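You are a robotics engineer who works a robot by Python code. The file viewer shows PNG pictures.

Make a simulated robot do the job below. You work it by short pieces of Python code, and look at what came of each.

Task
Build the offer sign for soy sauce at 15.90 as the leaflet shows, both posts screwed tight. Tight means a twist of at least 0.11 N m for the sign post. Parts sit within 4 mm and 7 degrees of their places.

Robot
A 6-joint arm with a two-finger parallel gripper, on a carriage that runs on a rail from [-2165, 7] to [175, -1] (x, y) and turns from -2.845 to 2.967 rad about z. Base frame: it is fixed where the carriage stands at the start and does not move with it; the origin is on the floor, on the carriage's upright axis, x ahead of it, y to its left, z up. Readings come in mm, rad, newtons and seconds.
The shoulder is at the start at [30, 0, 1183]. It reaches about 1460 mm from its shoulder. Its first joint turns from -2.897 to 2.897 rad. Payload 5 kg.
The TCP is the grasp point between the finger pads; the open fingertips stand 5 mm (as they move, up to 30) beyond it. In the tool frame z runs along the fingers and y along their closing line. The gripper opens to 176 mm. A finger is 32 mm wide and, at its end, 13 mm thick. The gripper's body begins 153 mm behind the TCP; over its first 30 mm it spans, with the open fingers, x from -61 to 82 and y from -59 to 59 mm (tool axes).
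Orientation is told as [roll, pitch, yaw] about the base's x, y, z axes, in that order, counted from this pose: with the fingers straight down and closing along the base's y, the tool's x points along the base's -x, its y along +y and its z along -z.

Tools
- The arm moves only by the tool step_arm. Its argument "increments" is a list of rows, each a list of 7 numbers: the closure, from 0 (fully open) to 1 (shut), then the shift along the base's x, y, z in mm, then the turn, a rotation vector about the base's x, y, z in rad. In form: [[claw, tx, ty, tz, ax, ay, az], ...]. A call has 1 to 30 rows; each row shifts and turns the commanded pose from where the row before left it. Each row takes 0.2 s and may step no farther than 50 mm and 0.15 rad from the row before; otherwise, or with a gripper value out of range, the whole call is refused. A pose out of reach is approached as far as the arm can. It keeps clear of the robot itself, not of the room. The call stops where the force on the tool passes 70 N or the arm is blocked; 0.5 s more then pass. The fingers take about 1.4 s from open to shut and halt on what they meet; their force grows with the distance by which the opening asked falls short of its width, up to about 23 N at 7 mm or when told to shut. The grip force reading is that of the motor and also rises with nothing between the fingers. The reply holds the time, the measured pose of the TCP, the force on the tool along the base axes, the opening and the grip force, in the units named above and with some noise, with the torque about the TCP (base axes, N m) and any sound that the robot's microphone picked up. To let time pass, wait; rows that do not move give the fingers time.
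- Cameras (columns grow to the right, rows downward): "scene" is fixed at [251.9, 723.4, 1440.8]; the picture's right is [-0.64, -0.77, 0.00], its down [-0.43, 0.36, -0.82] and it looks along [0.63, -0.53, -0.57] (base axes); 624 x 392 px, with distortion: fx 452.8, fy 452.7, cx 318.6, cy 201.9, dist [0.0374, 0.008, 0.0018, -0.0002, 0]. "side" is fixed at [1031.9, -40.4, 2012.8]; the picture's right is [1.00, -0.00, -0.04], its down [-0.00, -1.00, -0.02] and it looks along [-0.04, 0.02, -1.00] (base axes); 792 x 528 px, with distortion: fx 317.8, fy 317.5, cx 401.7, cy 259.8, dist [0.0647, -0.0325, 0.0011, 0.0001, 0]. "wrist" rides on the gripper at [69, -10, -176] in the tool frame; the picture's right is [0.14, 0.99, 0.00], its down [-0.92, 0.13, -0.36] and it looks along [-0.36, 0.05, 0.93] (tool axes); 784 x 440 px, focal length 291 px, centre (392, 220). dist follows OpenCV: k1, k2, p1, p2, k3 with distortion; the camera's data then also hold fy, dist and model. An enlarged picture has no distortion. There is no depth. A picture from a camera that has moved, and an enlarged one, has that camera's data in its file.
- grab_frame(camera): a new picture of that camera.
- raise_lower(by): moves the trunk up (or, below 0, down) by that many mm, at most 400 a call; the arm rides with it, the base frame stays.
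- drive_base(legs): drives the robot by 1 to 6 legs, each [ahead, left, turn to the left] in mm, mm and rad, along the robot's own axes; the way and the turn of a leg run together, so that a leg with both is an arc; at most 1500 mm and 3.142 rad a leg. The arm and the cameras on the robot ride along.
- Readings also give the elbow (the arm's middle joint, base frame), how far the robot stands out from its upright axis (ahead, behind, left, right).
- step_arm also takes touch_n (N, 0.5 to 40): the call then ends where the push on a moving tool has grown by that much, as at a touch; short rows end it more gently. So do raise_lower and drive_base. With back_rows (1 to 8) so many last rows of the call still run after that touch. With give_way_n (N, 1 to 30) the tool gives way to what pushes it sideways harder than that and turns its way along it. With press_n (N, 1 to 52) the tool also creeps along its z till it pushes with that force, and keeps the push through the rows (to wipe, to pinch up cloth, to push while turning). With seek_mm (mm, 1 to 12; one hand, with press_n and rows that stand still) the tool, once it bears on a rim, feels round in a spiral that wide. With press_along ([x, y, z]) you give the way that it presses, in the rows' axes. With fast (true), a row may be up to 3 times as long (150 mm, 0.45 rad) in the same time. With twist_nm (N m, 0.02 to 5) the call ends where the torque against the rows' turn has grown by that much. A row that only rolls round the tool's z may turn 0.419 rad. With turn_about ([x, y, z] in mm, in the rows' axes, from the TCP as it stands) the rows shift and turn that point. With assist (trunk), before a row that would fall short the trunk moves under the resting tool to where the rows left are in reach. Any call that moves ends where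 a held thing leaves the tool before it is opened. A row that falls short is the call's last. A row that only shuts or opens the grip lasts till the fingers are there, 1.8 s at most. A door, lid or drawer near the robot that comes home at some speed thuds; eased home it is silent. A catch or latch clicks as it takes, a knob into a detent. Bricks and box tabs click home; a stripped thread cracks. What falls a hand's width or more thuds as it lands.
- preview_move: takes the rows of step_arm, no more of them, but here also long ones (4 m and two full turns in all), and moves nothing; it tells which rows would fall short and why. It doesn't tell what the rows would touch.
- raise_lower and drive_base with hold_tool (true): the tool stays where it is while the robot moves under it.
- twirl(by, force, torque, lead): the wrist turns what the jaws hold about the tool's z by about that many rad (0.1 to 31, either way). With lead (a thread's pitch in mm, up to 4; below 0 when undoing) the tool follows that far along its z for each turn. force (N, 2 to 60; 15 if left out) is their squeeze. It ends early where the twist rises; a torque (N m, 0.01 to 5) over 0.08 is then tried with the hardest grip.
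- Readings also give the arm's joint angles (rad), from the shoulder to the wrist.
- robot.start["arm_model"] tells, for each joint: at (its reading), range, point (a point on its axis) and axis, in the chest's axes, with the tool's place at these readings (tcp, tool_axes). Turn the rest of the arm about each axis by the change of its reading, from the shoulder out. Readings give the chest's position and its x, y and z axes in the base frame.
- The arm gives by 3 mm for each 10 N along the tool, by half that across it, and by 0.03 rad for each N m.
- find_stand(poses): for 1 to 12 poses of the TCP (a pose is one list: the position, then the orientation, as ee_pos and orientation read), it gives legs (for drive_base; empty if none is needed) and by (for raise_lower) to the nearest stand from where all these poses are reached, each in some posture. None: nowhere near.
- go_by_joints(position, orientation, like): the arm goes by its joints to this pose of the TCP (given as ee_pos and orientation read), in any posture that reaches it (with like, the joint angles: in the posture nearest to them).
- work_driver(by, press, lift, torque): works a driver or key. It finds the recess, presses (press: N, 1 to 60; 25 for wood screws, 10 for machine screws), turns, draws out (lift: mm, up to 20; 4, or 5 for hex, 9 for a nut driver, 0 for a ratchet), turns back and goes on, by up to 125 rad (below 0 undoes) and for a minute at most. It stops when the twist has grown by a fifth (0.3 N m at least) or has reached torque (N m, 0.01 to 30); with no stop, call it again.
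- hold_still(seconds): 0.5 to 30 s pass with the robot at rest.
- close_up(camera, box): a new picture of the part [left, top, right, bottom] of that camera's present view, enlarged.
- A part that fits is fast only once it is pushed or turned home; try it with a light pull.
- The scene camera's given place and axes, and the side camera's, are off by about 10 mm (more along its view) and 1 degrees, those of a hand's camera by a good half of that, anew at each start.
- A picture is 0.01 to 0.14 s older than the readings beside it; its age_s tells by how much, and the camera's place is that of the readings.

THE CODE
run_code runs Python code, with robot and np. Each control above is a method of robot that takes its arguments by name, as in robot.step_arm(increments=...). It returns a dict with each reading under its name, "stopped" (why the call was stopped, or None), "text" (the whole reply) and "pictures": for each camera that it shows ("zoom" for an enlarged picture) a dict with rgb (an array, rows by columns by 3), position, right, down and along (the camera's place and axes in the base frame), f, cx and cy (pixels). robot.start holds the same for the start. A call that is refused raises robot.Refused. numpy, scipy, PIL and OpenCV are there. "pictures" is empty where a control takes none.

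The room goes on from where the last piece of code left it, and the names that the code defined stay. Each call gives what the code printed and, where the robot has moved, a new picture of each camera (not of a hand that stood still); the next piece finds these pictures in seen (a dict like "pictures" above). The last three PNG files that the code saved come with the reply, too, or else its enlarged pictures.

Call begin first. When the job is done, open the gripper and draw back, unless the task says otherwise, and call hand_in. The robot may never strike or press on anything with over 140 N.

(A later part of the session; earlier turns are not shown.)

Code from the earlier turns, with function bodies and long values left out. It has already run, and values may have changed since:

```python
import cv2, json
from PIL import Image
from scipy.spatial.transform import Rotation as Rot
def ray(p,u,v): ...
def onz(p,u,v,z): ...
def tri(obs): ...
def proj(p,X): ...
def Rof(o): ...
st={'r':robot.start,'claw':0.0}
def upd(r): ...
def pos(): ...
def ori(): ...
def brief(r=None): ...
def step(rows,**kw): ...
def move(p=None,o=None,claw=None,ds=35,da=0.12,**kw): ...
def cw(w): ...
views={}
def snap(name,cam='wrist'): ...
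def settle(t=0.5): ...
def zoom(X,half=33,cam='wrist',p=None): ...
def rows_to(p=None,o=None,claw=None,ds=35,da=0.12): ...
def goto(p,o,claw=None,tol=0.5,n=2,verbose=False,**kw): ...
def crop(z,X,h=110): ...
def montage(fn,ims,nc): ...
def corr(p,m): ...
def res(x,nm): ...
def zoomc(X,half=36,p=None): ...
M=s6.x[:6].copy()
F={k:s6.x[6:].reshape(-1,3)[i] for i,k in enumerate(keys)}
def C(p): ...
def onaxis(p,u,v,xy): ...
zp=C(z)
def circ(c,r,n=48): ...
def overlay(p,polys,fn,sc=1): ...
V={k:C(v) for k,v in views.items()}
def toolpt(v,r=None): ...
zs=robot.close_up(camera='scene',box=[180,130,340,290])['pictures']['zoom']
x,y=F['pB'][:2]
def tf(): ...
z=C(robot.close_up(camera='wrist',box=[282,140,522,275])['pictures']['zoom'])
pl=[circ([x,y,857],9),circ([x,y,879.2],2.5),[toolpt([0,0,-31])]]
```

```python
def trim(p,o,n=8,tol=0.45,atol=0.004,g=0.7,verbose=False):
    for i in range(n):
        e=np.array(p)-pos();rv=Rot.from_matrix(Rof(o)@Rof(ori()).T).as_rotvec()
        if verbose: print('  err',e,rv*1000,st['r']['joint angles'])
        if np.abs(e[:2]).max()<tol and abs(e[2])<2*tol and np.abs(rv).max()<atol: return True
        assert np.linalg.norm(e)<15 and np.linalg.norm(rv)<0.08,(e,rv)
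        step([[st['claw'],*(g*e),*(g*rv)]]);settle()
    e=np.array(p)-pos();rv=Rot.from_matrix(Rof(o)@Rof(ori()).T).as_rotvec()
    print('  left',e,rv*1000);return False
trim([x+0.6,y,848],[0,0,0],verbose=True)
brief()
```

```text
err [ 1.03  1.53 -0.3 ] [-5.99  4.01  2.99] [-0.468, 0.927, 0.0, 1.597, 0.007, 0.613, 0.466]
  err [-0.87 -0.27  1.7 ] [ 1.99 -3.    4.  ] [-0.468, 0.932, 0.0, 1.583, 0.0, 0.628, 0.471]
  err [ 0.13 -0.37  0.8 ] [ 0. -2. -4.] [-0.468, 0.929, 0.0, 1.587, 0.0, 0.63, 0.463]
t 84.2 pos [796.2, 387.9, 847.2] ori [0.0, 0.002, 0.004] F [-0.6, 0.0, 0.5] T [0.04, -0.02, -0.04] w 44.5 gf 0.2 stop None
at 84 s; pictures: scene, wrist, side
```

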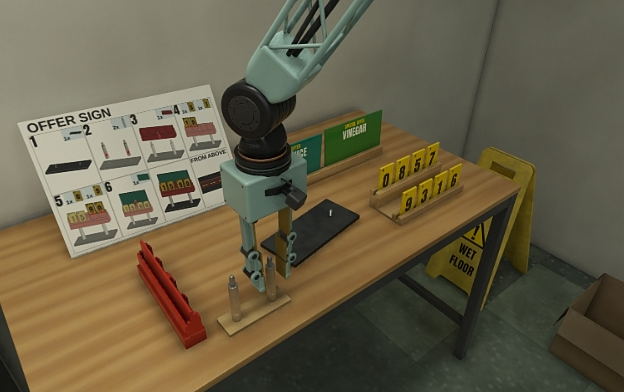

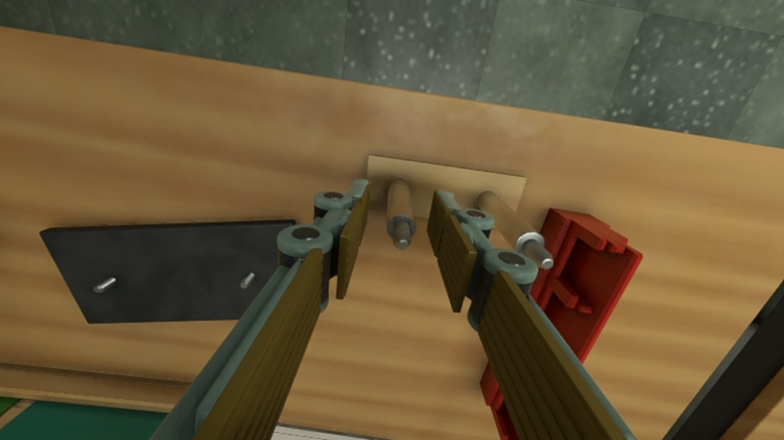

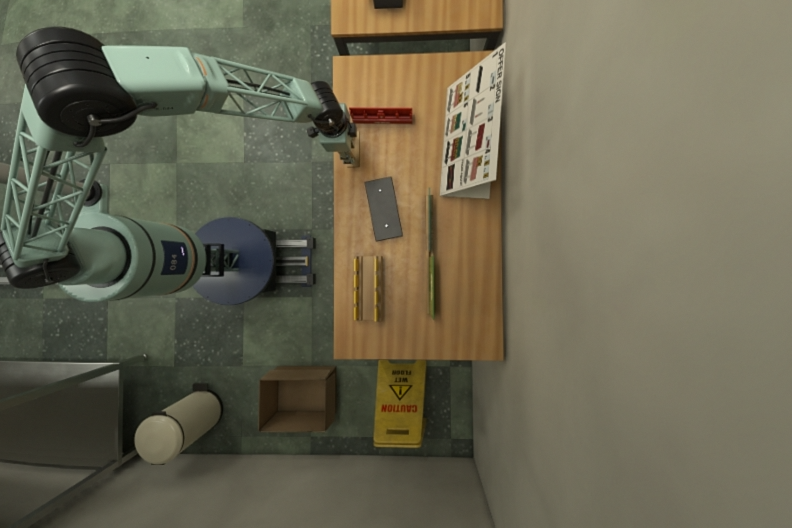

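```python
step([[cw(26),0,0,0,0,0,0]]);step([[1,0,0,0,0,0,0]]);settle();brief()
zg=C(robot.close_up(camera='wrist',box=[335,170,465,260])['pictures']['zoom']);gp0=pos().copy();go0=ori().copy()
Image.fromarray(zg['rgb']).save('m1.png')
r=step([[1,0,0,3,0,0,0]]*4,touch_n=10);brief();settle();brief()
if not r['stopped']:
    r=step([[1,0,0,6,0,0,0]]*6,touch_n=10);brief();settle();brief()
zg=C(robot.close_up(camera='wrist',box=[335,170,465,260])['pictures']['zoom'])
Image.fromarray(zg['rgb']).save('m2.png')
zs=robot.close_up(camera='scene',box=[205,235,335,335])['pictures']['zoom']
Image.fromarray(zs['rgb']).save('m3.png')
```

```text
t 86.1 pos [796.3, 387.8, 847.1] ori [0.0, 0.002, 0.004] F [-0.6, 1.1, -0.6] T [-0.04, -0.02, 0.0] w 18.2 gf 21.7 stop None
t 87.3 pos [796.3, 386.3, 859.2] ori [0.002, 0.0, 0.004] F [-0.5, -0.2, -0.8] T [-0.01, 0.01, 0.01] w 18.2 gf 23.0 stop None
t 87.8 pos [796.4, 386.3, 859.0] ori [0.002, 0.002, 0.004] F [0.0, 0.2, -0.2] T [0.01, 0.03, -0.01] w 18.2 gf 22.5 stop None
t 89.7 pos [797.6, 388.1, 895.9] ori [0.002, 0.0, 0.004] F [-1.2, -0.3, -0.5] T [0.02, 0.02, 0.0] w 18.2 gf 22.7 stop None
t 90.2 pos [797.6, 388.2, 895.5] ori [0.0, 0.002, 0.004] F [-0.3, -0.5, -0.4] T [0.01, -0.03, -0.04] w 18.2 gf 23.2 stop None
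at 90 s; pictures: scene, wrist, side, m1.png, m2.png, m3.png
```

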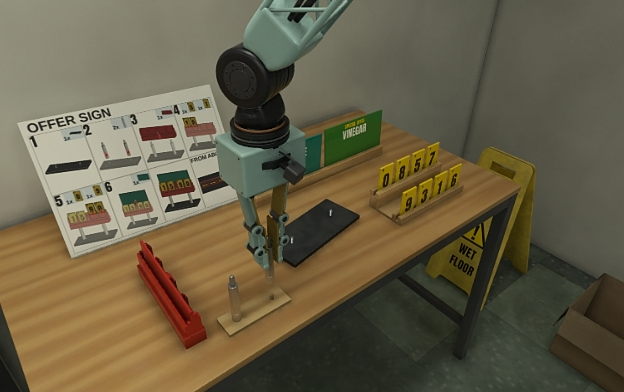

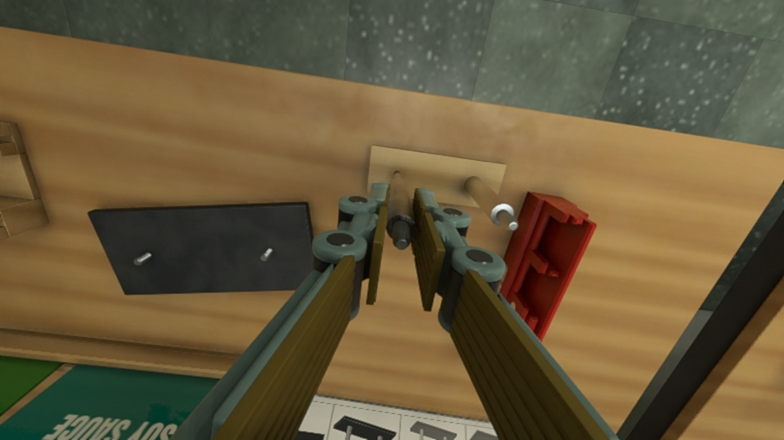

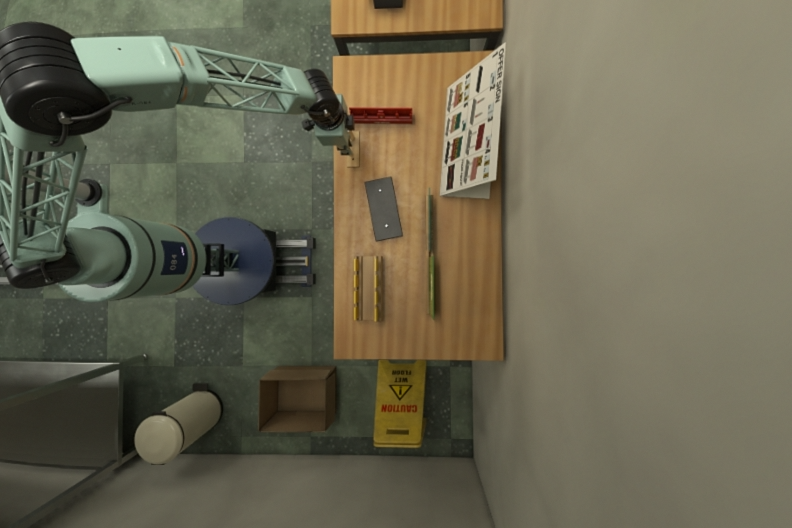

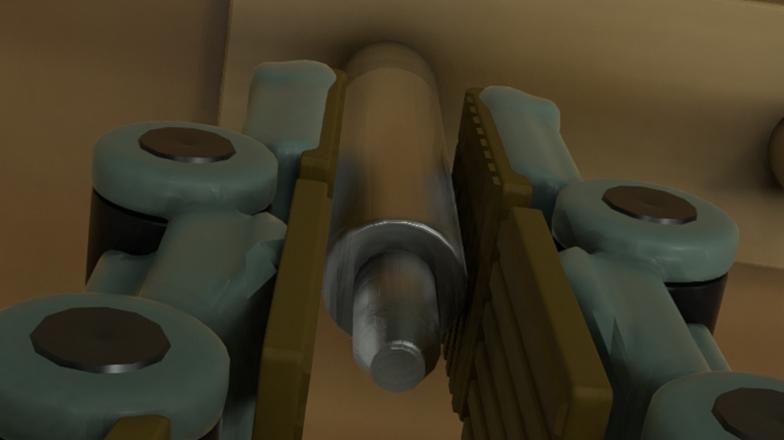

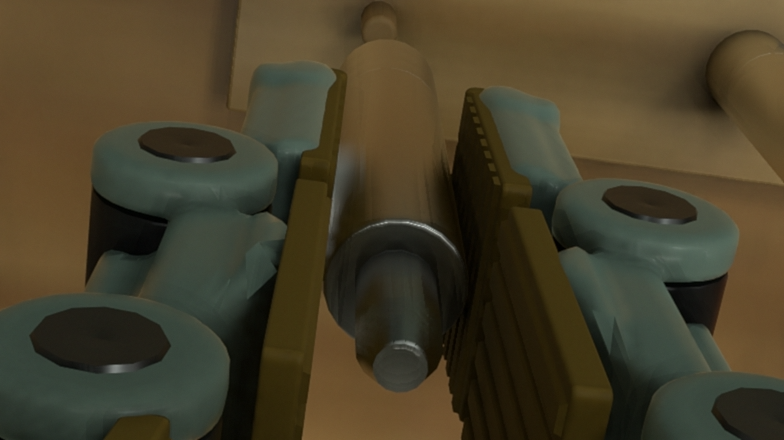

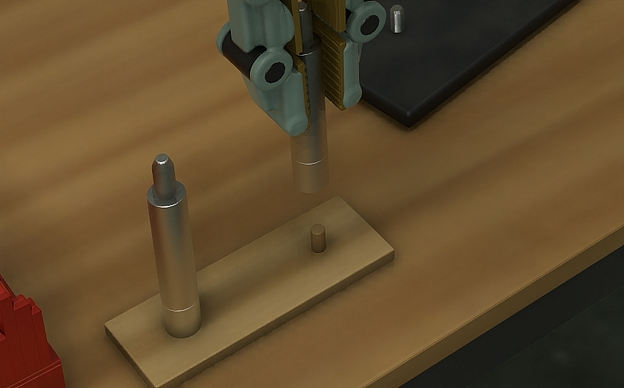

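```python
x,y=F['sR'][:2]
goto([850,300,930],[0,0,0],n=0)
goto([x,y,930],[0,0,0],n=0)
goto([x,y,885],[0,0,0],n=0);trim([x,y,885],[0,0,0]);brief()
def tcirc(c,r): return [toolpt(q) for q in circ(c,r)]
def postview(fn,stud):
    z=C(robot.close_up(camera='wrist',box=[335,150,465,223])['pictures']['zoom'])
    overlay(z,[tcirc([0,0,80],9),tcirc([0,0,-10],9),circ(stud,2.8),circ([*stud[:2],773],4)],fn,1.5);return z
za=postview('m1.png',F['sR'])
Image.fromarray(za['rgb']).resize((1176,660),Image.BICUBIC).save('m2.png')
zs=robot.close_up(camera='scene',box=[280,165,384,230])['pictures']['zoom']
Image.fromarray(zs['rgb']).save('m3.png')
```

```text
left [-0.1   2.53 -0.3 ] [ 2. -3. -0.]
t 103.7 pos [928.9, 114.5, 885.3] ori [-0.002, 0.003, 0.0] F [-0.9, 0.2, -0.8] T [-0.01, -0.01, 0.0] w 18.2 gf 22.7 stop None
at 104 s; pictures: scene, wrist, side, m1.png, m2.png, m3.png
```

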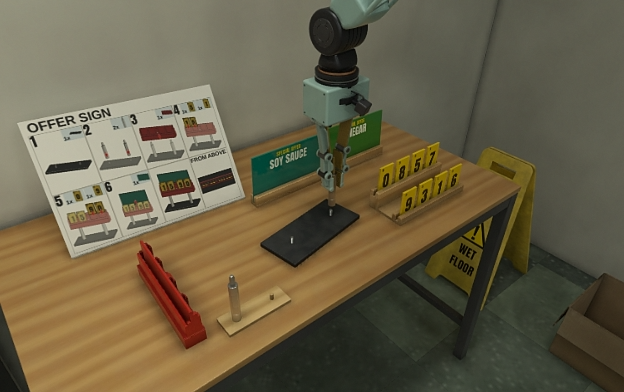

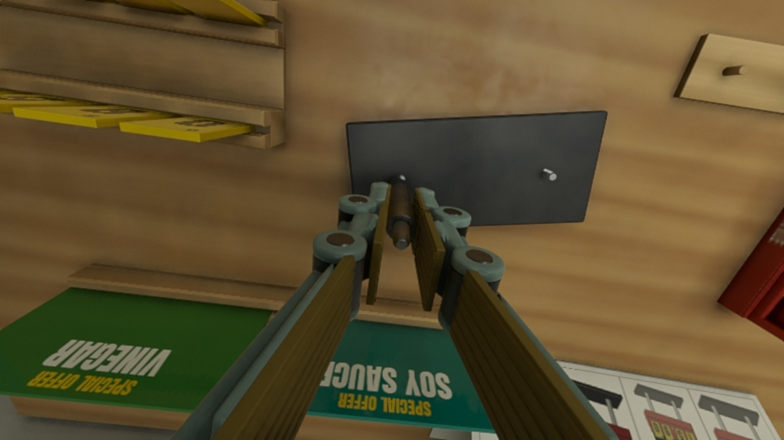

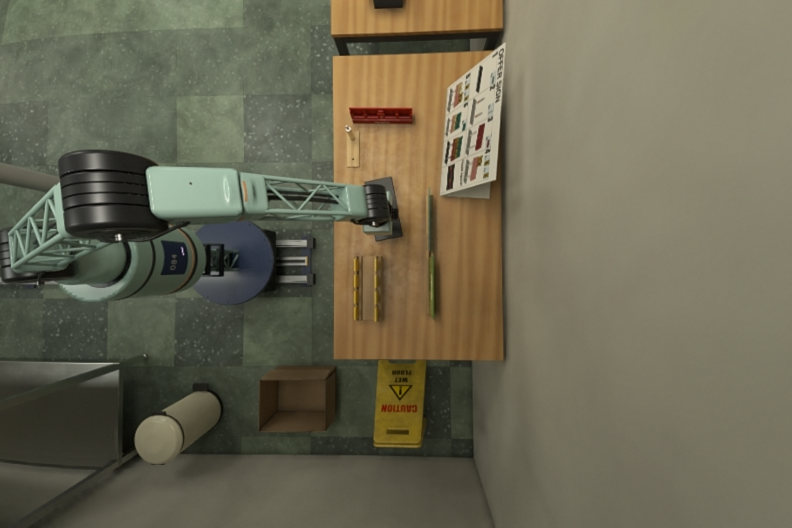

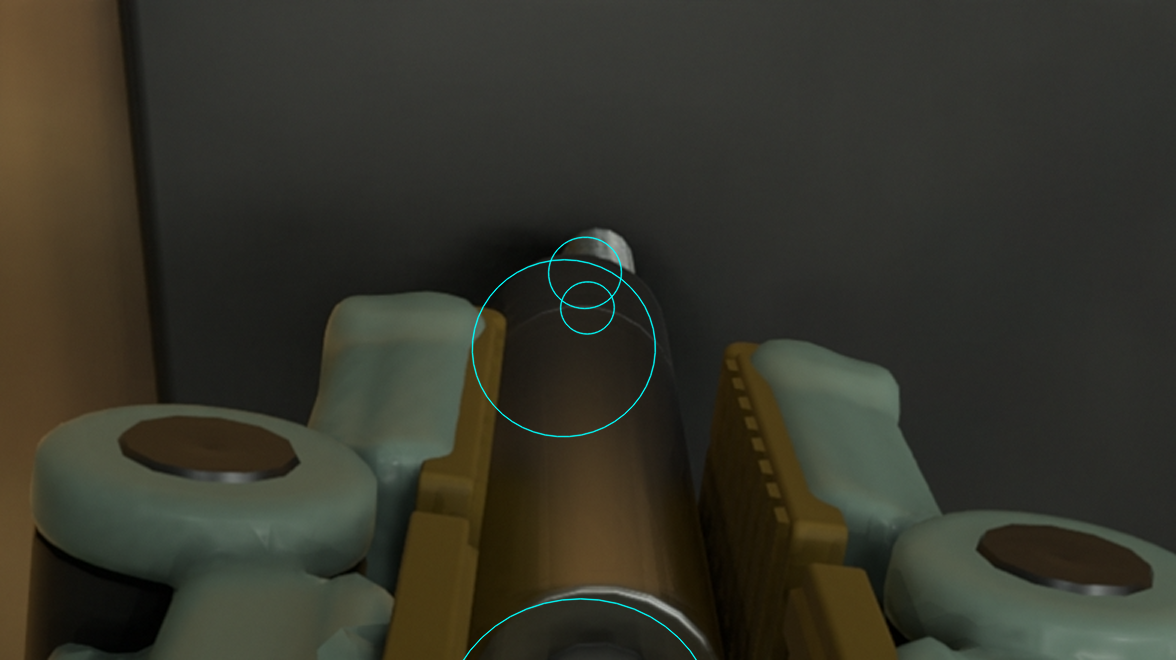

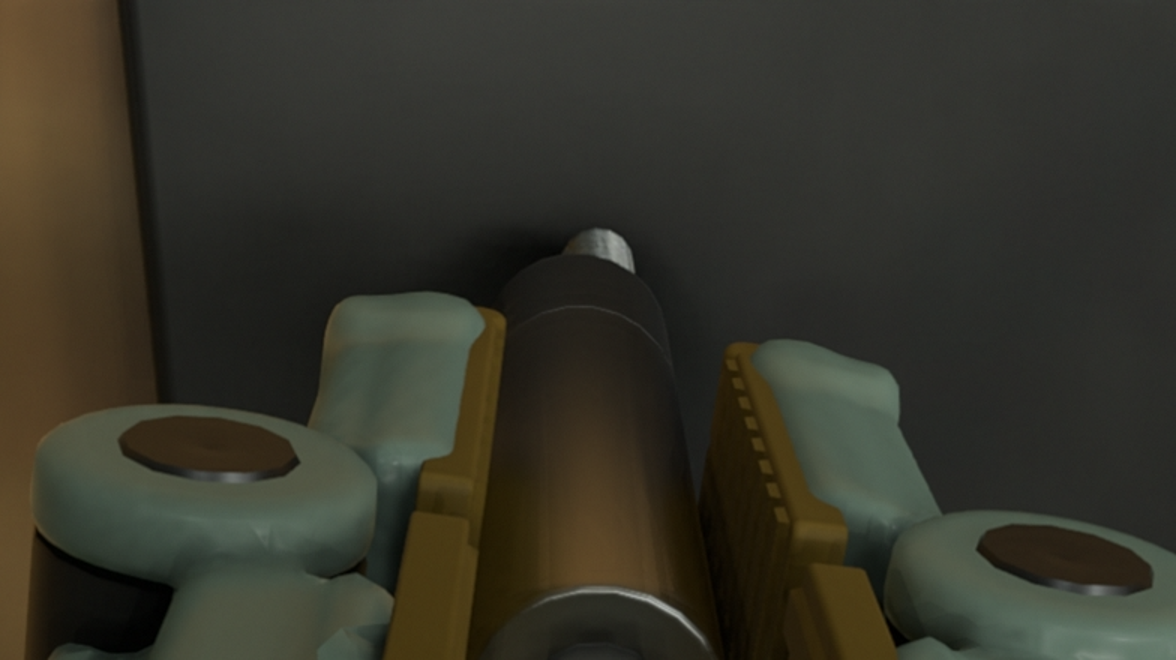

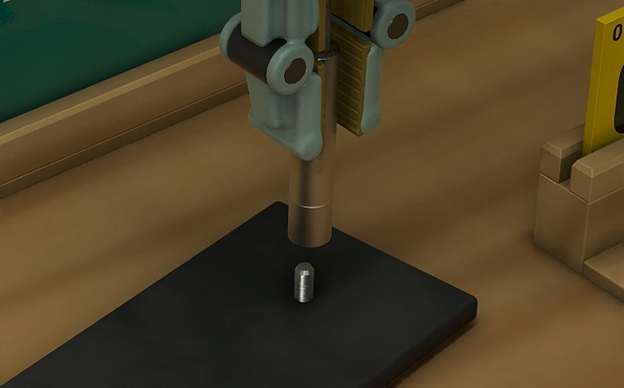

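```python
def camori():
    return None
for i in range(3):
    step([[1,0,0,0,0,0,0]]);settle();print('zero',pos(),ori()*1000)
for i in range(8):
    r=step([[1,0,0.4,0,0,0,0]]);a=pos();settle();print('+0.4y',a,pos(),ori()*1000,r['joint angles'])
for i in range(4):
    r=step([[1,0,-0.4,0,0,0,0]]);a=pos();settle();print('-0.4y',a,pos(),ori()*1000,r['joint angles'])
```

```text
zero [928.9 114.6 885.3] [-2.  3.  0.]
zero [928.9 114.6 885.3] [-2.  3.  0.]
zero [928.9 114.6 885.3] [-2.  3.  0.]
+0.4y [927.5 118.6 885.8] [927.5 118.5 885.5] [-2.  3.  0.] [-0.131, 0.939, 0.0, 1.447, -0.003, 0.757, 0.133]
+0.4y [928.1 116.8 884.3] [928.  116.8 884.6] [-2.  3.  0.] [-0.131, 0.941, 0.0, 1.447, -0.003, 0.757, 0.133]
+0.4y [928.  116.8 884.6] [928.  116.8 884.6] [-2.  3.  0.] [-0.131, 0.941, 0.0, 1.447, -0.003, 0.757, 0.133]
+0.4y [927.8 119.9 884.1] [927.8 119.6 884.1] [-2.  3.  0.] [-0.133, 0.941, 0.0, 1.447, -0.003, 0.757, 0.134]
+0.4y [927.8 119.6 884. ] [927.8 119.6 883.8] [-2.  3.  0.] [-0.133, 0.941, 0.0, 1.447, -0.003, 0.757, 0.134]
+0.4y [927.8 119.6 883.9] [927.8 119.6 883.9] [-2.  3.  0.] [-0.133, 0.941, 0.0, 1.447, -0.003, 0.757, 0.134]
+0.4y [926.8 119.8 884.5] [926.8 119.7 884.3] [-2.  3.  0.] [-0.133, 0.939, 0.0, 1.449, -0.003, 0.756, 0.136]
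+0.4y [927.3 119.2 884. ] [927.2 119.2 884.3] [-2.  3.  0.] [-0.133, 0.941, 0.0, 1.449, -0.003, 0.756, 0.134]
-0.4y [928.  118.4 884. ] [928.  118.5 884.1] [-2.  3.  0.] [-0.133, 0.942, 0.0, 1.445, -0.002, 0.757, 0.134]
-0.4y [927.1 117.3 882.8] [927.1 117.3 882.8] [-2.  3.  0.] [-0.131, 0.941, 0.0, 1.449, -0.003, 0.754, 0.133]
-0.4y [928.  118.  884.7] [928.  118.1 884.5] [-2.  3.  0.] [-0.131, 0.941, 0.0, 1.445, -0.002, 0.757, 0.133]
-0.4y [928.1 118.1 884.5] [928.1 118.1 884.5] [-2.  3.  0.] [-0.131, 0.941, 0.0, 1.447, -0.003, 0.757, 0.133]
at 117 s; pictures: scene, wrist, side
```

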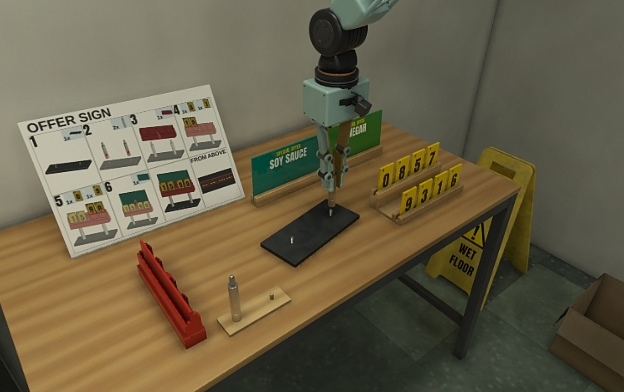

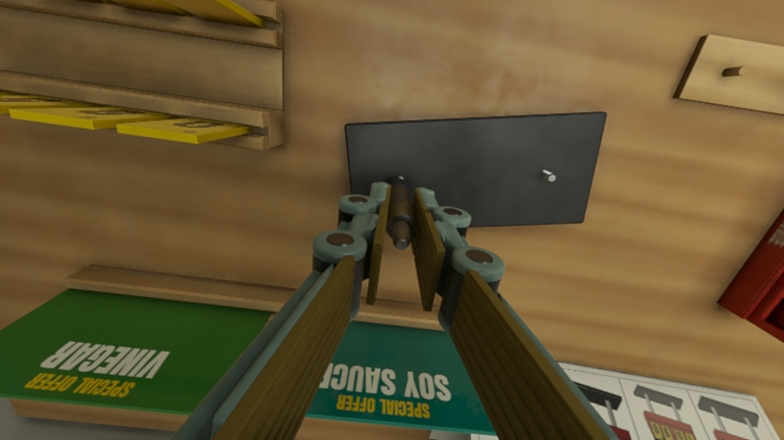

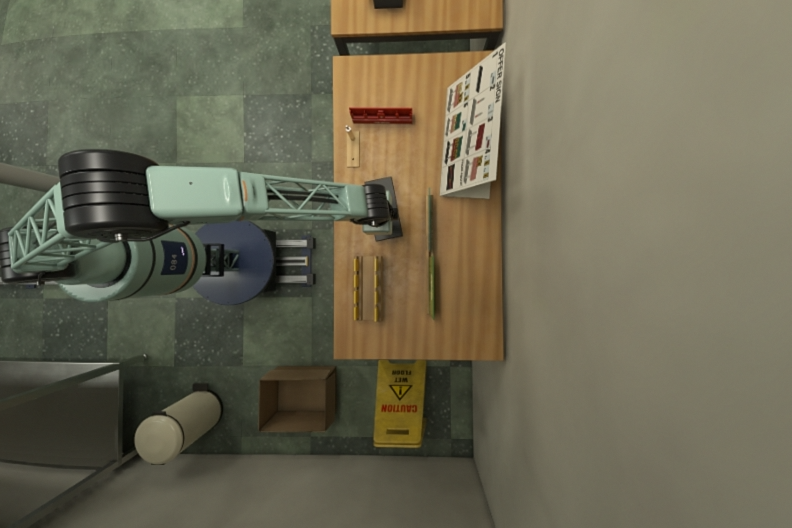

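```python
def trim(p,o,n=14,tol=0.5,atol=0.005,ztol=1.5,verbose=False):
    for i in range(n):
        e=np.array(p)-pos();rv=Rot.from_matrix(Rof(o)@Rof(ori()).T).as_rotvec()
        if verbose: print('  err',e,rv*1000)
        if np.abs(e[:2]).max()<tol and abs(e[2])<ztol and np.abs(rv).max()<atol and i>0: return True
        assert np.linalg.norm(e)<15 and np.linalg.norm(rv)<0.08,(e,rv)
        g=max(0.25,0.7/(i+1))
        d=g*e
        if np.linalg.norm(d)<0.3: d=d+np.array([0,0,0.3*(1 if e[2]>0 else -1)])
        step([[st['claw'],*d,*(g*rv)]]);settle()
    e=np.array(p)-pos();rv=Rot.from_matrix(Rof(o)@Rof(ori()).T).as_rotvec()
    print('  left',e,rv*1000);return False
x,y=F['sR'][:2]
step([[1,0,0,-6,0,0,0]]*2);settle()
trim([x,y,873],[0,0,0],verbose=True);brief()
za=postview('m1.png',F['sR'])
zs=robot.close_up(camera='scene',box=[280,165,384,230])['pictures']['zoom']
Image.fromarray(zs['rgb']).save('m2.png')
r=step([[1,0,0,-1.5,0,0,0]]*12,touch_n=3);brief();settle();brief()
zs=robot.close_up(camera='scene',box=[280,165,384,230])['pictures']['zoom']
Image.fromarray(zs['rgb']).save('m3.png')
```

```text
err [ 2.2   0.33 -0.2 ] [ 2. -3. -0.]
  err [-1.1  -0.77  1.6 ] [-5.    4.    0.99]
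  err [-1.2   0.23  0.7 ] [-5.    4.    0.99]
  err [-1.3   0.13  0.9 ] [ 1. -3. -1.]
  err [-0.8  -1.57  1.3 ] [ 1. -3. -1.]
  err [-0.7  -1.57  1.3 ] [ 1. -3. -1.]
  err [ 0.7  -0.17  0.6 ] [ 1. -3. -1.]
  err [ 1.1  -0.37 -2.6 ] [ 1. -3. -1.]
  err [ 1.1  -0.37 -2.6 ] [ 1. -3. -1.]
  err [-0.1   0.63 -1.7 ] [-5.    2.    0.99]
  err [-0.8  -1.47  0.1 ] [-5.    2.    0.99]
  err [-0.2   0.03  0.5 ] [-5.    2.    0.99]
t 129.3 pos [929.0, 117.0, 872.5] ori [0.005, -0.002, -0.001] F [-0.3, 0.4, -1.0] T [-0.01, 0.0, -0.02] w 18.2 gf 22.5 stop None
t 130.6 pos [929.1, 116.5, 870.5] ori [0.005, -0.002, -0.001] F [0.7, -0.2, 0.2] T [0.05, -0.02, -0.02] w 18.2 gf 22.7 stop stopped in row 4: the force on the tool changed by as much as was asked; the commanded pose now lies on the row's line, as far along as the tool got
t 131.1 pos [929.2, 116.5, 870.5] ori [0.005, -0.001, -0.001] F [-0.6, 0.0, -0.5] T [0.0, 0.01, -0.04] w 18.2 gf 22.7 stop None
at 131 s; pictures: scene, wrist, side, m1.png, m2.png, m3.png
```

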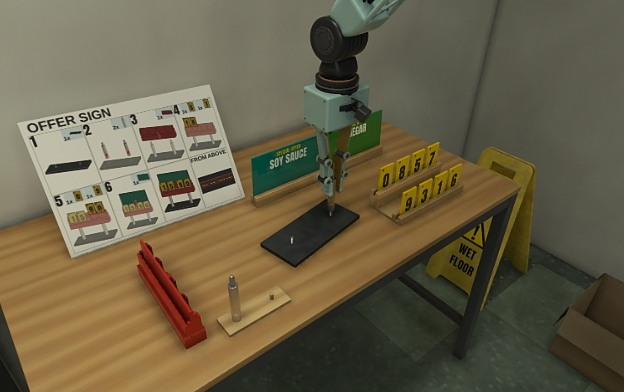

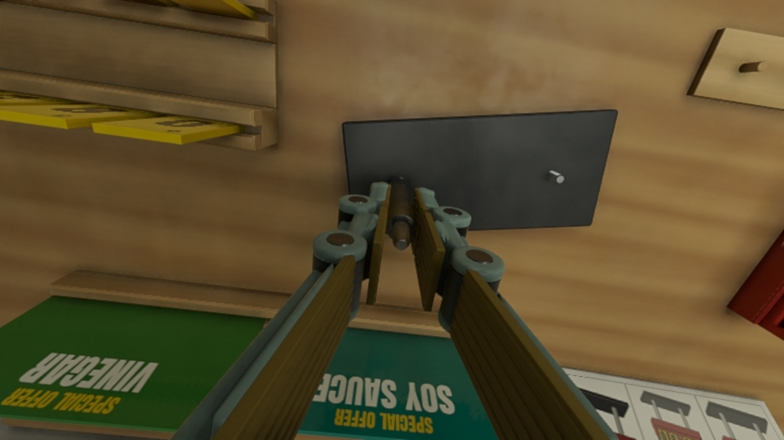

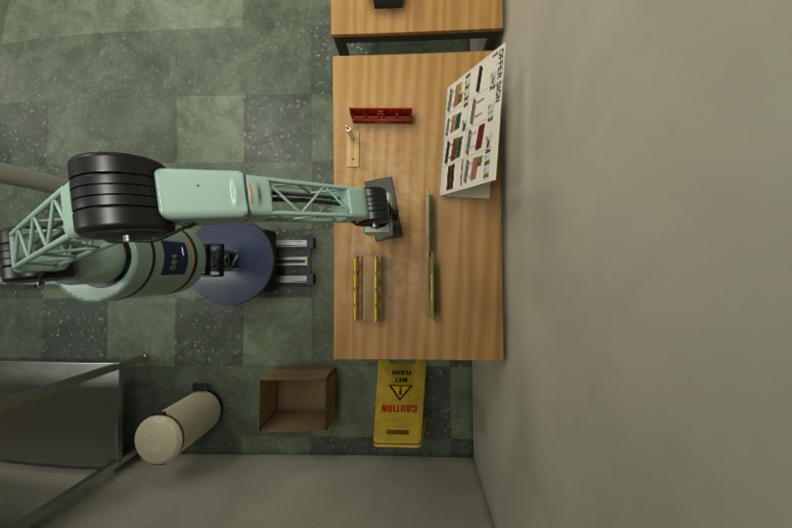

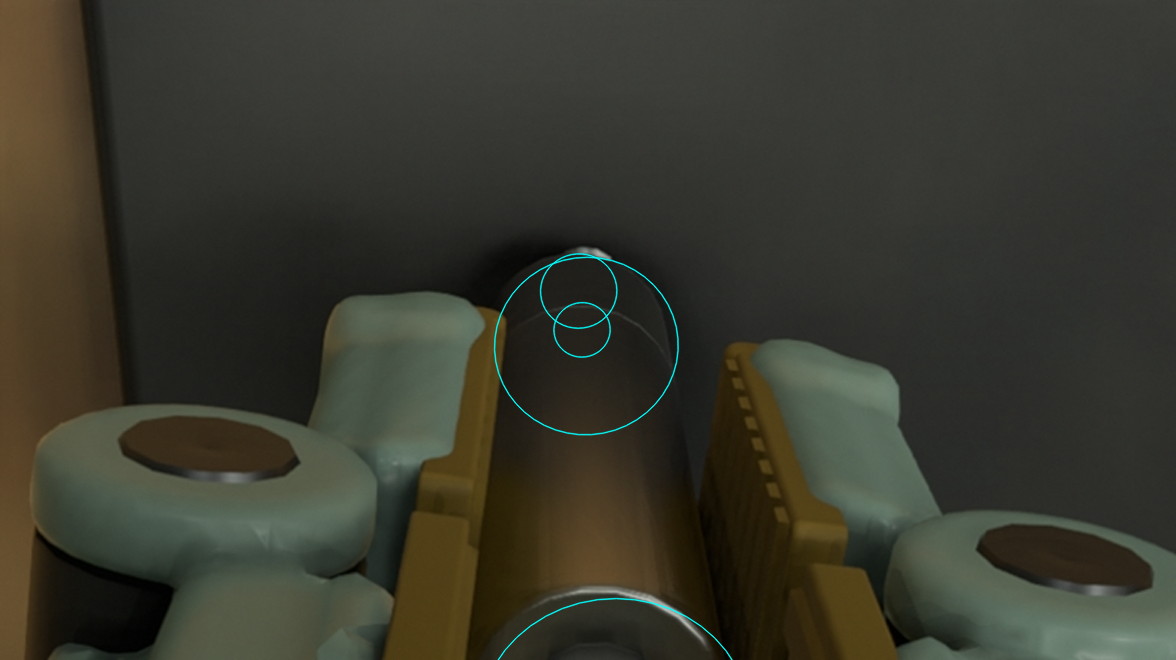

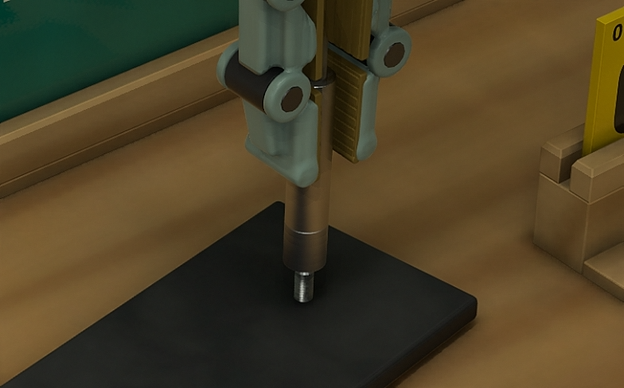

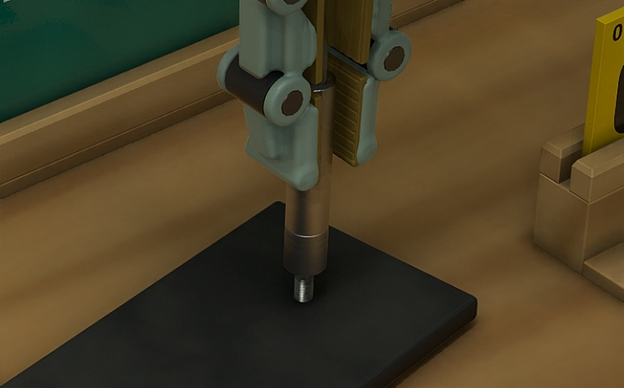

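```python
for k,v in views.items(): print(k,Rof(v['o']).T@(v['position']-v['ee']), Rof(v['o']).T@np.array(v['along'])*1000)
step([[1,0,0,4,0,0,0]]*3);settle()
def studpix():
    z=robot.close_up(camera='wrist',box=[490,135,620,208])['pictures']['zoom']
    g=z['rgb'].astype(float).mean(2);u,v=proj(C(z),F['sL']).astype(int)
    w=g[v-60:v+60,u-60:u+60];m=(w>0.5*(w.max()+np.median(w))).astype(float)
    yy,xx=np.mgrid[:120,:120];c=np.array([(xx*m).sum(),(yy*m).sum()])/m.sum()+[u-60,v-60]
    return z,c
for i in range(12):
    d=0.4 if i<6 else -0.4
    step([[1,0,d,0,0,0,0]]);settle();z,c=studpix()
    print(d,'ee',pos(),'cam',z['position'],'along',np.array(z['along'])*1000,'pix',c,'stud',onz(C(z),*c,785)[:2])
Image.fromarray(z['rgb']).save('m1.png')
```

```text
v1 [  69.34  -11.03 -176.88] [-360.53   50.64  931.4 ]
c0 [  69.79  -10.93 -176.63] [-359.38   49.74  931.84]
c1 [  70.17  -10.03 -177.13] [-358.01   48.68  932.42]
c2 [  69.89  -10.07 -178.09] [-359.61   48.67  931.91]
c3 [  70.65   -9.3  -176.3 ] [-359.2    51.78  931.78]
c4 [  69.08   -9.37 -175.85] [-359.68   49.33  931.76]
c5 [  67.46   -9.65 -176.2 ] [-357.5    52.71  932.35]
c6 [  69.93   -9.95 -177.02] [-359.1    50.04  931.89]
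c7 [  70.12   -8.24 -177.35] [-360.48   48.79  931.47]
c8 [  67.81   -7.69 -175.29] [-357.06   49.3   932.75]
c9 [  68.31   -9.42 -177.18] [-358.97   49.1   932.04]
c10 [  70.15   -9.57 -175.52] [-358.58   48.98  932.21]
c11 [  71.7   -10.75 -176.05] [-358.97   49.65  931.99]
c12 [  69.04  -11.44 -175.64] [-359.22   52.95  931.79]
g18 [  71.22   -9.11 -177.17] [-359.68   46.7   931.93]
0.4 ee [930.4 117.4 883.1] cam [ 861.5  108.9 1059.4] along [ 356.2   48.  -933.2] pix [375.12 234.31] stud [902.52 258.47]
0.4 ee [930.4 117.4 882.9] cam [ 861.5  108.9 1059.2] along [ 356.2   48.  -933.2] pix [375.83 234.38] stud [902.48 258.47]
0.4 ee [929.9 117.9 882.2] cam [ 860.2  109.  1058.4] along [ 358.1   46.8 -932.5] pix [370.58 238.79] stud [902.41 257.15]
0.4 ee [929.9 117.9 882.2] cam [ 860.2  109.  1058.4] along [ 358.2   46.7 -932.5] pix [370.85 238.88] stud [902.45 257.17]
0.4 ee [929.9 118.5 883.1] cam [ 859.4  108.6 1059.4] along [ 357.6   48.9 -932.6] pix [365.56 243.41] stud [902.36 257.52]
0.4 ee [928.8 118.9 884. ] cam [ 859.4  109.5 1060.1] along [ 358.5   47.4 -932.3] pix [357.18 245.5 ] stud [903.25 257.13]
-0.4 ee [928.8 118.8 883.8] cam [ 859.6  109.4 1059.9] along [ 357.5   47.4 -932.7] pix [357.62 246.43] stud [903.25 257.01]
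-0.4 ee [928.7 117.8 881.9] cam [ 859.9  107.6 1059.9] along [ 358.    48.  -932.5] pix [367.55 247.21] stud [903.65 257.03]
-0.4 ee [929.3 116.3 883.6] cam [ 859.   107.  1060.8] along [ 356.5   48.8 -933. ] pix [371.06 242.01] stud [901.38 257.34]
-0.4 ee [929.2 117.7 883.3] cam [ 857.9  108.6 1058.7] along [ 359.6   47.2 -932. ] pix [365.42 246.07] stud [901.77 256.66]
-0.4 ee [929.9 117.2 883. ] cam [ 859.9  107.6 1059.7] along [ 356.1   48.6 -933.2] pix [373.74 243.05] stud [902.42 257.89]
-0.4 ee [929.6 117.4 881.7] cam [ 859.8  106.9 1058.1] along [ 357.7   47.9 -932.6] pix [380.85 248.74] stud [902.96 257.27]
at 144 s; pictures: scene, wrist, side, m1.png
```

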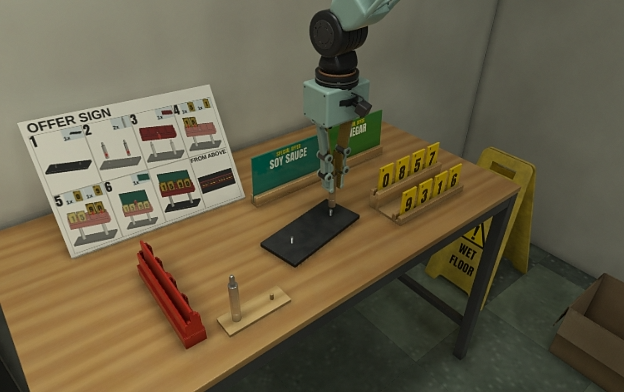

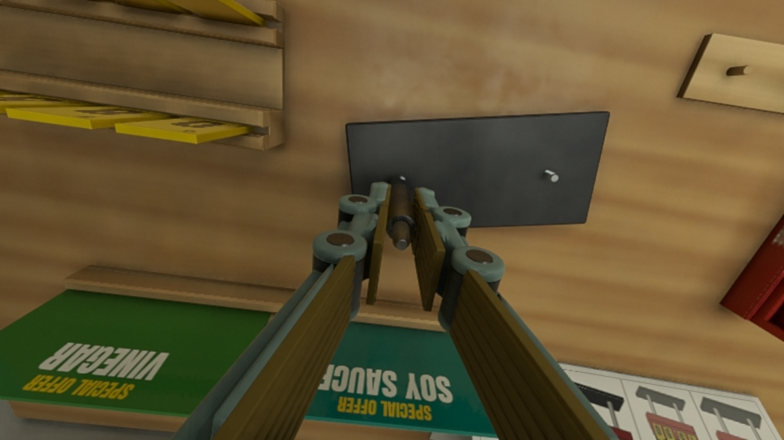

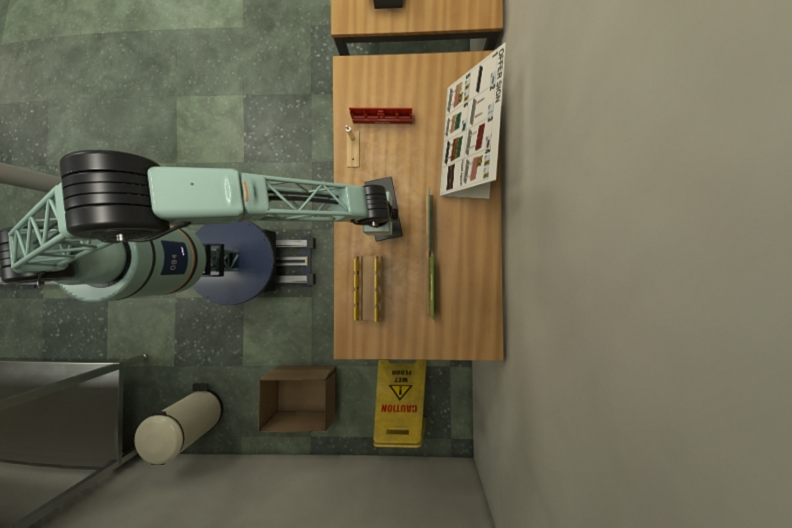

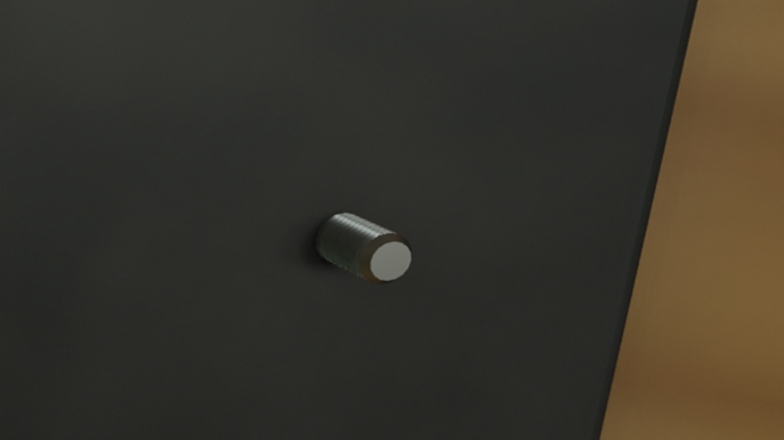

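```python
print(onz(C(z),390,260,789))
# nominal camera mount in the tool frame (averaged)
def camA(p): return np.array([p['right'],p['down'],p['along']]).T
Am=Rot.from_matrix([Rof(v['o']).T@camA(v) for v in views.values()]).mean().as_matrix()
pm=np.mean([Rof(v['o']).T@(v['position']-v['ee']) for v in views.values()],0);print(pm,Am)
def toolof(p):   # p: raw picture
    R=Rot.from_matrix(camA(p)@Am.T).as_matrix();return R,np.array(p['position'])-R@pm
def avgpose(n=5):
    # dither in z by small amounts, average readings (ee + camera)
    P=[];O=[];c=0;R_=Rof(ori())
    for i in range(n):
        d=[0.4,-0.8,0.8,-0.8,0.8,-0.8,0.8,-0.8][i] if i<n-1 else -c
        if abs(d)<1e-6: d=0
        c+=d;step([[st['claw'],0,0,d,0,0,0]]);settle()
        R,t=toolof(robot.grab_frame(camera='wrist')['pictures']['wrist'])
        P+=[pos()-[0,0,c],t-[0,0,c]];O+=[Rof(ori()),R]
    return np.mean(P,0),Rot.from_matrix(O).mean().as_matrix()
def fine(p,o,n=5,rounds=2,verbose=True):
    for k in range(rounds):
        t,R=avgpose(n);e=np.array(p)-t;rv=Rot.from_matrix(Rof(o)@R.T).as_rotvec()
        if verbose: print('  fine err',e,rv*1000)
        assert np.linalg.norm(e)<15 and np.linalg.norm(rv)<0.08,(e,rv)
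        step([[st['claw'],*e,*rv]]);settle()
        if np.abs(e).max()<0.8: break
F['sR']=np.array([928.6,118.1,788.5])
fine([*F['sR'][:2],882],[0,0,0]);brief()
r=step([[1,0,0,-1.5,0,0,0]]*18,touch_n=4);brief();settle();brief()
zs=robot.close_up(camera='scene',box=[280,165,384,230])['pictures']['zoom']
Image.fromarray(zs['rgb']).save('m3.png')
```

```text
[903.79 256.91 789.  ]
[  69.64   -9.77 -176.55] [[ 0.14 -0.92 -0.36]
 [ 0.99  0.13  0.05]
 [ 0.   -0.36  0.93]]
  fine err [ 0.25  1.48 -0.44] [ 1.09 -1.78  0.24]
  fine err [-0.32 -0.43 -0.34] [ 1.17 -2.23 -0.65]
t 154.8 pos [929.2, 117.8, 881.9] ori [-0.001, -0.011, 0.0] F [0.6, 0.5, -0.9] T [-0.02, -0.03, 0.0] w 18.2 gf 22.1 stop None
t 157.3 pos [928.8, 118.6, 870.1] ori [-0.001, -0.012, 0.0] F [-0.7, 0.2, -0.9] T [-0.02, -0.02, 0.02] w 18.2 gf 22.2 stop stopped in row 10: the force on the tool changed by as much as was asked; the commanded pose now lies on the row's line, as far along as the tool got
t 157.8 pos [928.8, 118.6, 870.1] ori [-0.001, -0.011, 0.0] F [0.6, 0.5, 0.1] T [0.0, -0.02, 0.01] w 18.2 gf 22.4 stop None
at 158 s; pictures: scene, wrist, side, m3.png
```

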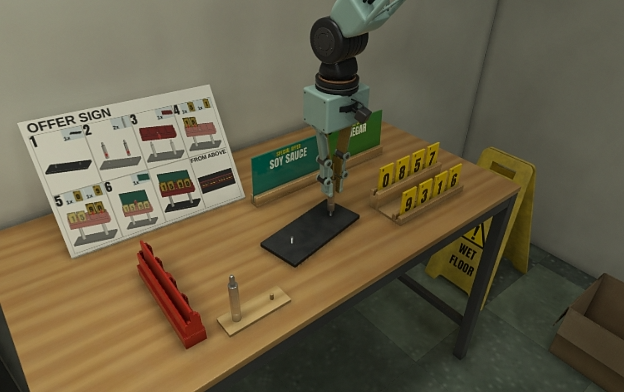

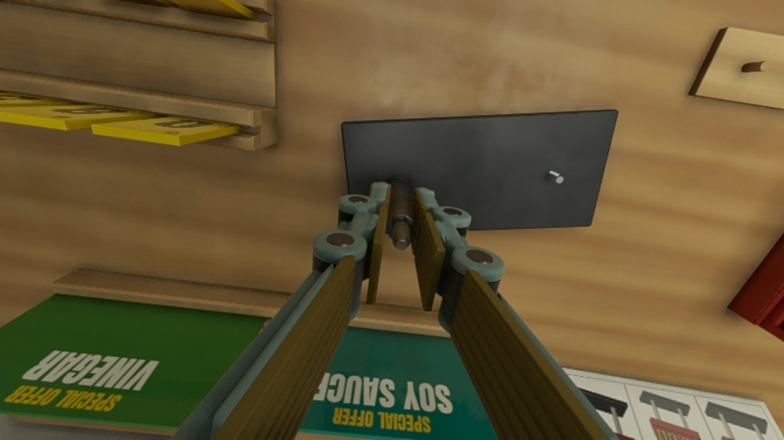

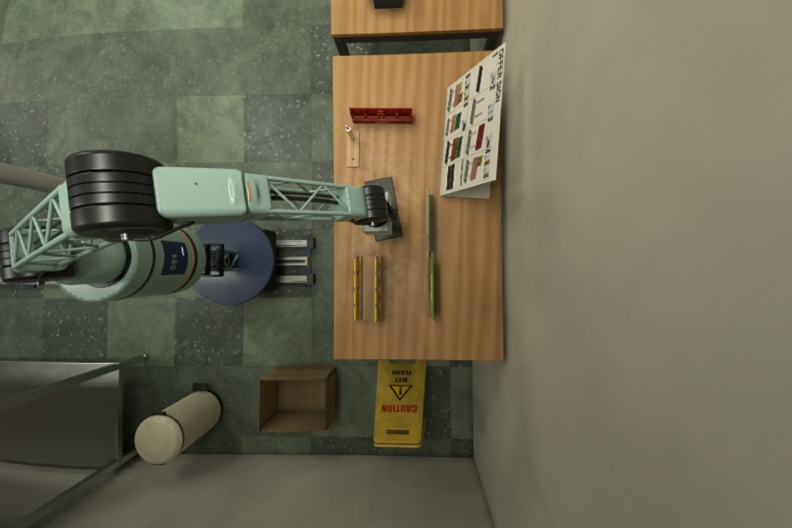

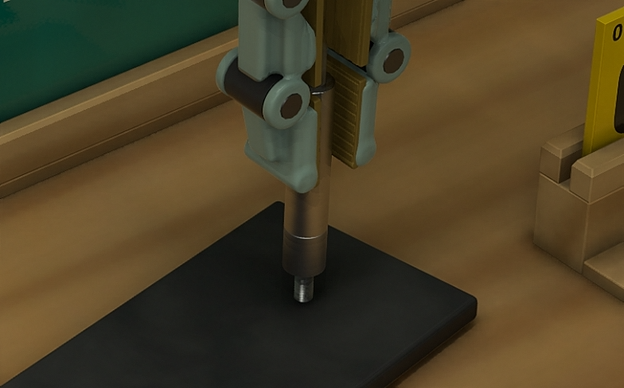

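```python
r=step([[1,0,0,0,0,0,0]]*3,press_n=5);print(r['text'])
zs=robot.close_up(camera='scene',box=[280,165,384,230])['pictures']['zoom']
Image.fromarray(zs['rgb']).save('m1.png')
r=step([[1,0,0,0,0,0,0]]*3,press_n=8,seek_mm=3);print(r['text'])
zs=robot.close_up(camera='scene',box=[280,165,384,230])['pictures']['zoom']
Image.fromarray(zs['rgb']).save('m2.png')
za=postview('m3.png',F['sR'])
```

```text
time_s: 158.7
ee_pos: [928.9, 118.6, 870.1]
orientation: [-0.001, -0.011, 0.0]
contact_force: [-0.9, 0.2, 4.6]
mean force: [-0.29, -0.09, 3.13]
torque: [-0.02, 0.07, 0.01]
gripper_width: 18.2
grip_force: 22.9
joint angles: [-0.131, 0.953, 0.0, 1.457, -0.003, 0.723, 0.134]
elbow: [579.1, 75.4, 1522.8]
joints allow a turn about the tool's z of: [2.793, -3.142]
trunk travel left (down, up): [-150.0, 200.0]
robot x, y, heading: [1.2, -1.5, -0.001]
stands out: [988.0, 2395.0, 352.0, 247.0]
chest position: [0.1, -0.9, 1183.2]
chest axes: [[1.0, 0.0, 0.0002], [0.0, 1.0, 0.0], [-0.0002, 0.0, 1.0]]
time_s: 162.6
ee_pos: [926.5, 118.2, 859.7]
orientation: [0.008, -0.026, 0.0]
contact_force: [-0.8, -0.2, -1.2]
mean force: [0.13, 0.77, 5.21]
torque: [-0.01, -0.02, -0.01]
gripper_width: 18.2
grip_force: 22.7
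joint angles: [-0.127, 0.956, 0.0, 1.48, 0.009, 0.677, 0.12]
elbow: [584.4, 70.8, 1518.9]
joints allow a turn about the tool's z of: [2.793, -3.142]
the tool went since the first touch: [-1.4, -0.6, -11.3]
trunk travel left (down, up): [-150.0, 200.0]
robot x, y, heading: [1.2, -1.5, -0.001]
stands out: [984.0, 2395.0, 352.0, 247.0]
chest position: [0.4, -0.9, 1183.1]
chest axes: [[1.0, 0.0, 0.0], [0.0, 1.0, 0.0], [0.0, 0.0, 1.0]]
stopped in row 3: it sank and bears again, or is held from two sides; the commanded pose is now the measured one
at 163 s; pictures: scene, wrist, side, m1.png, m2.png, m3.png
```

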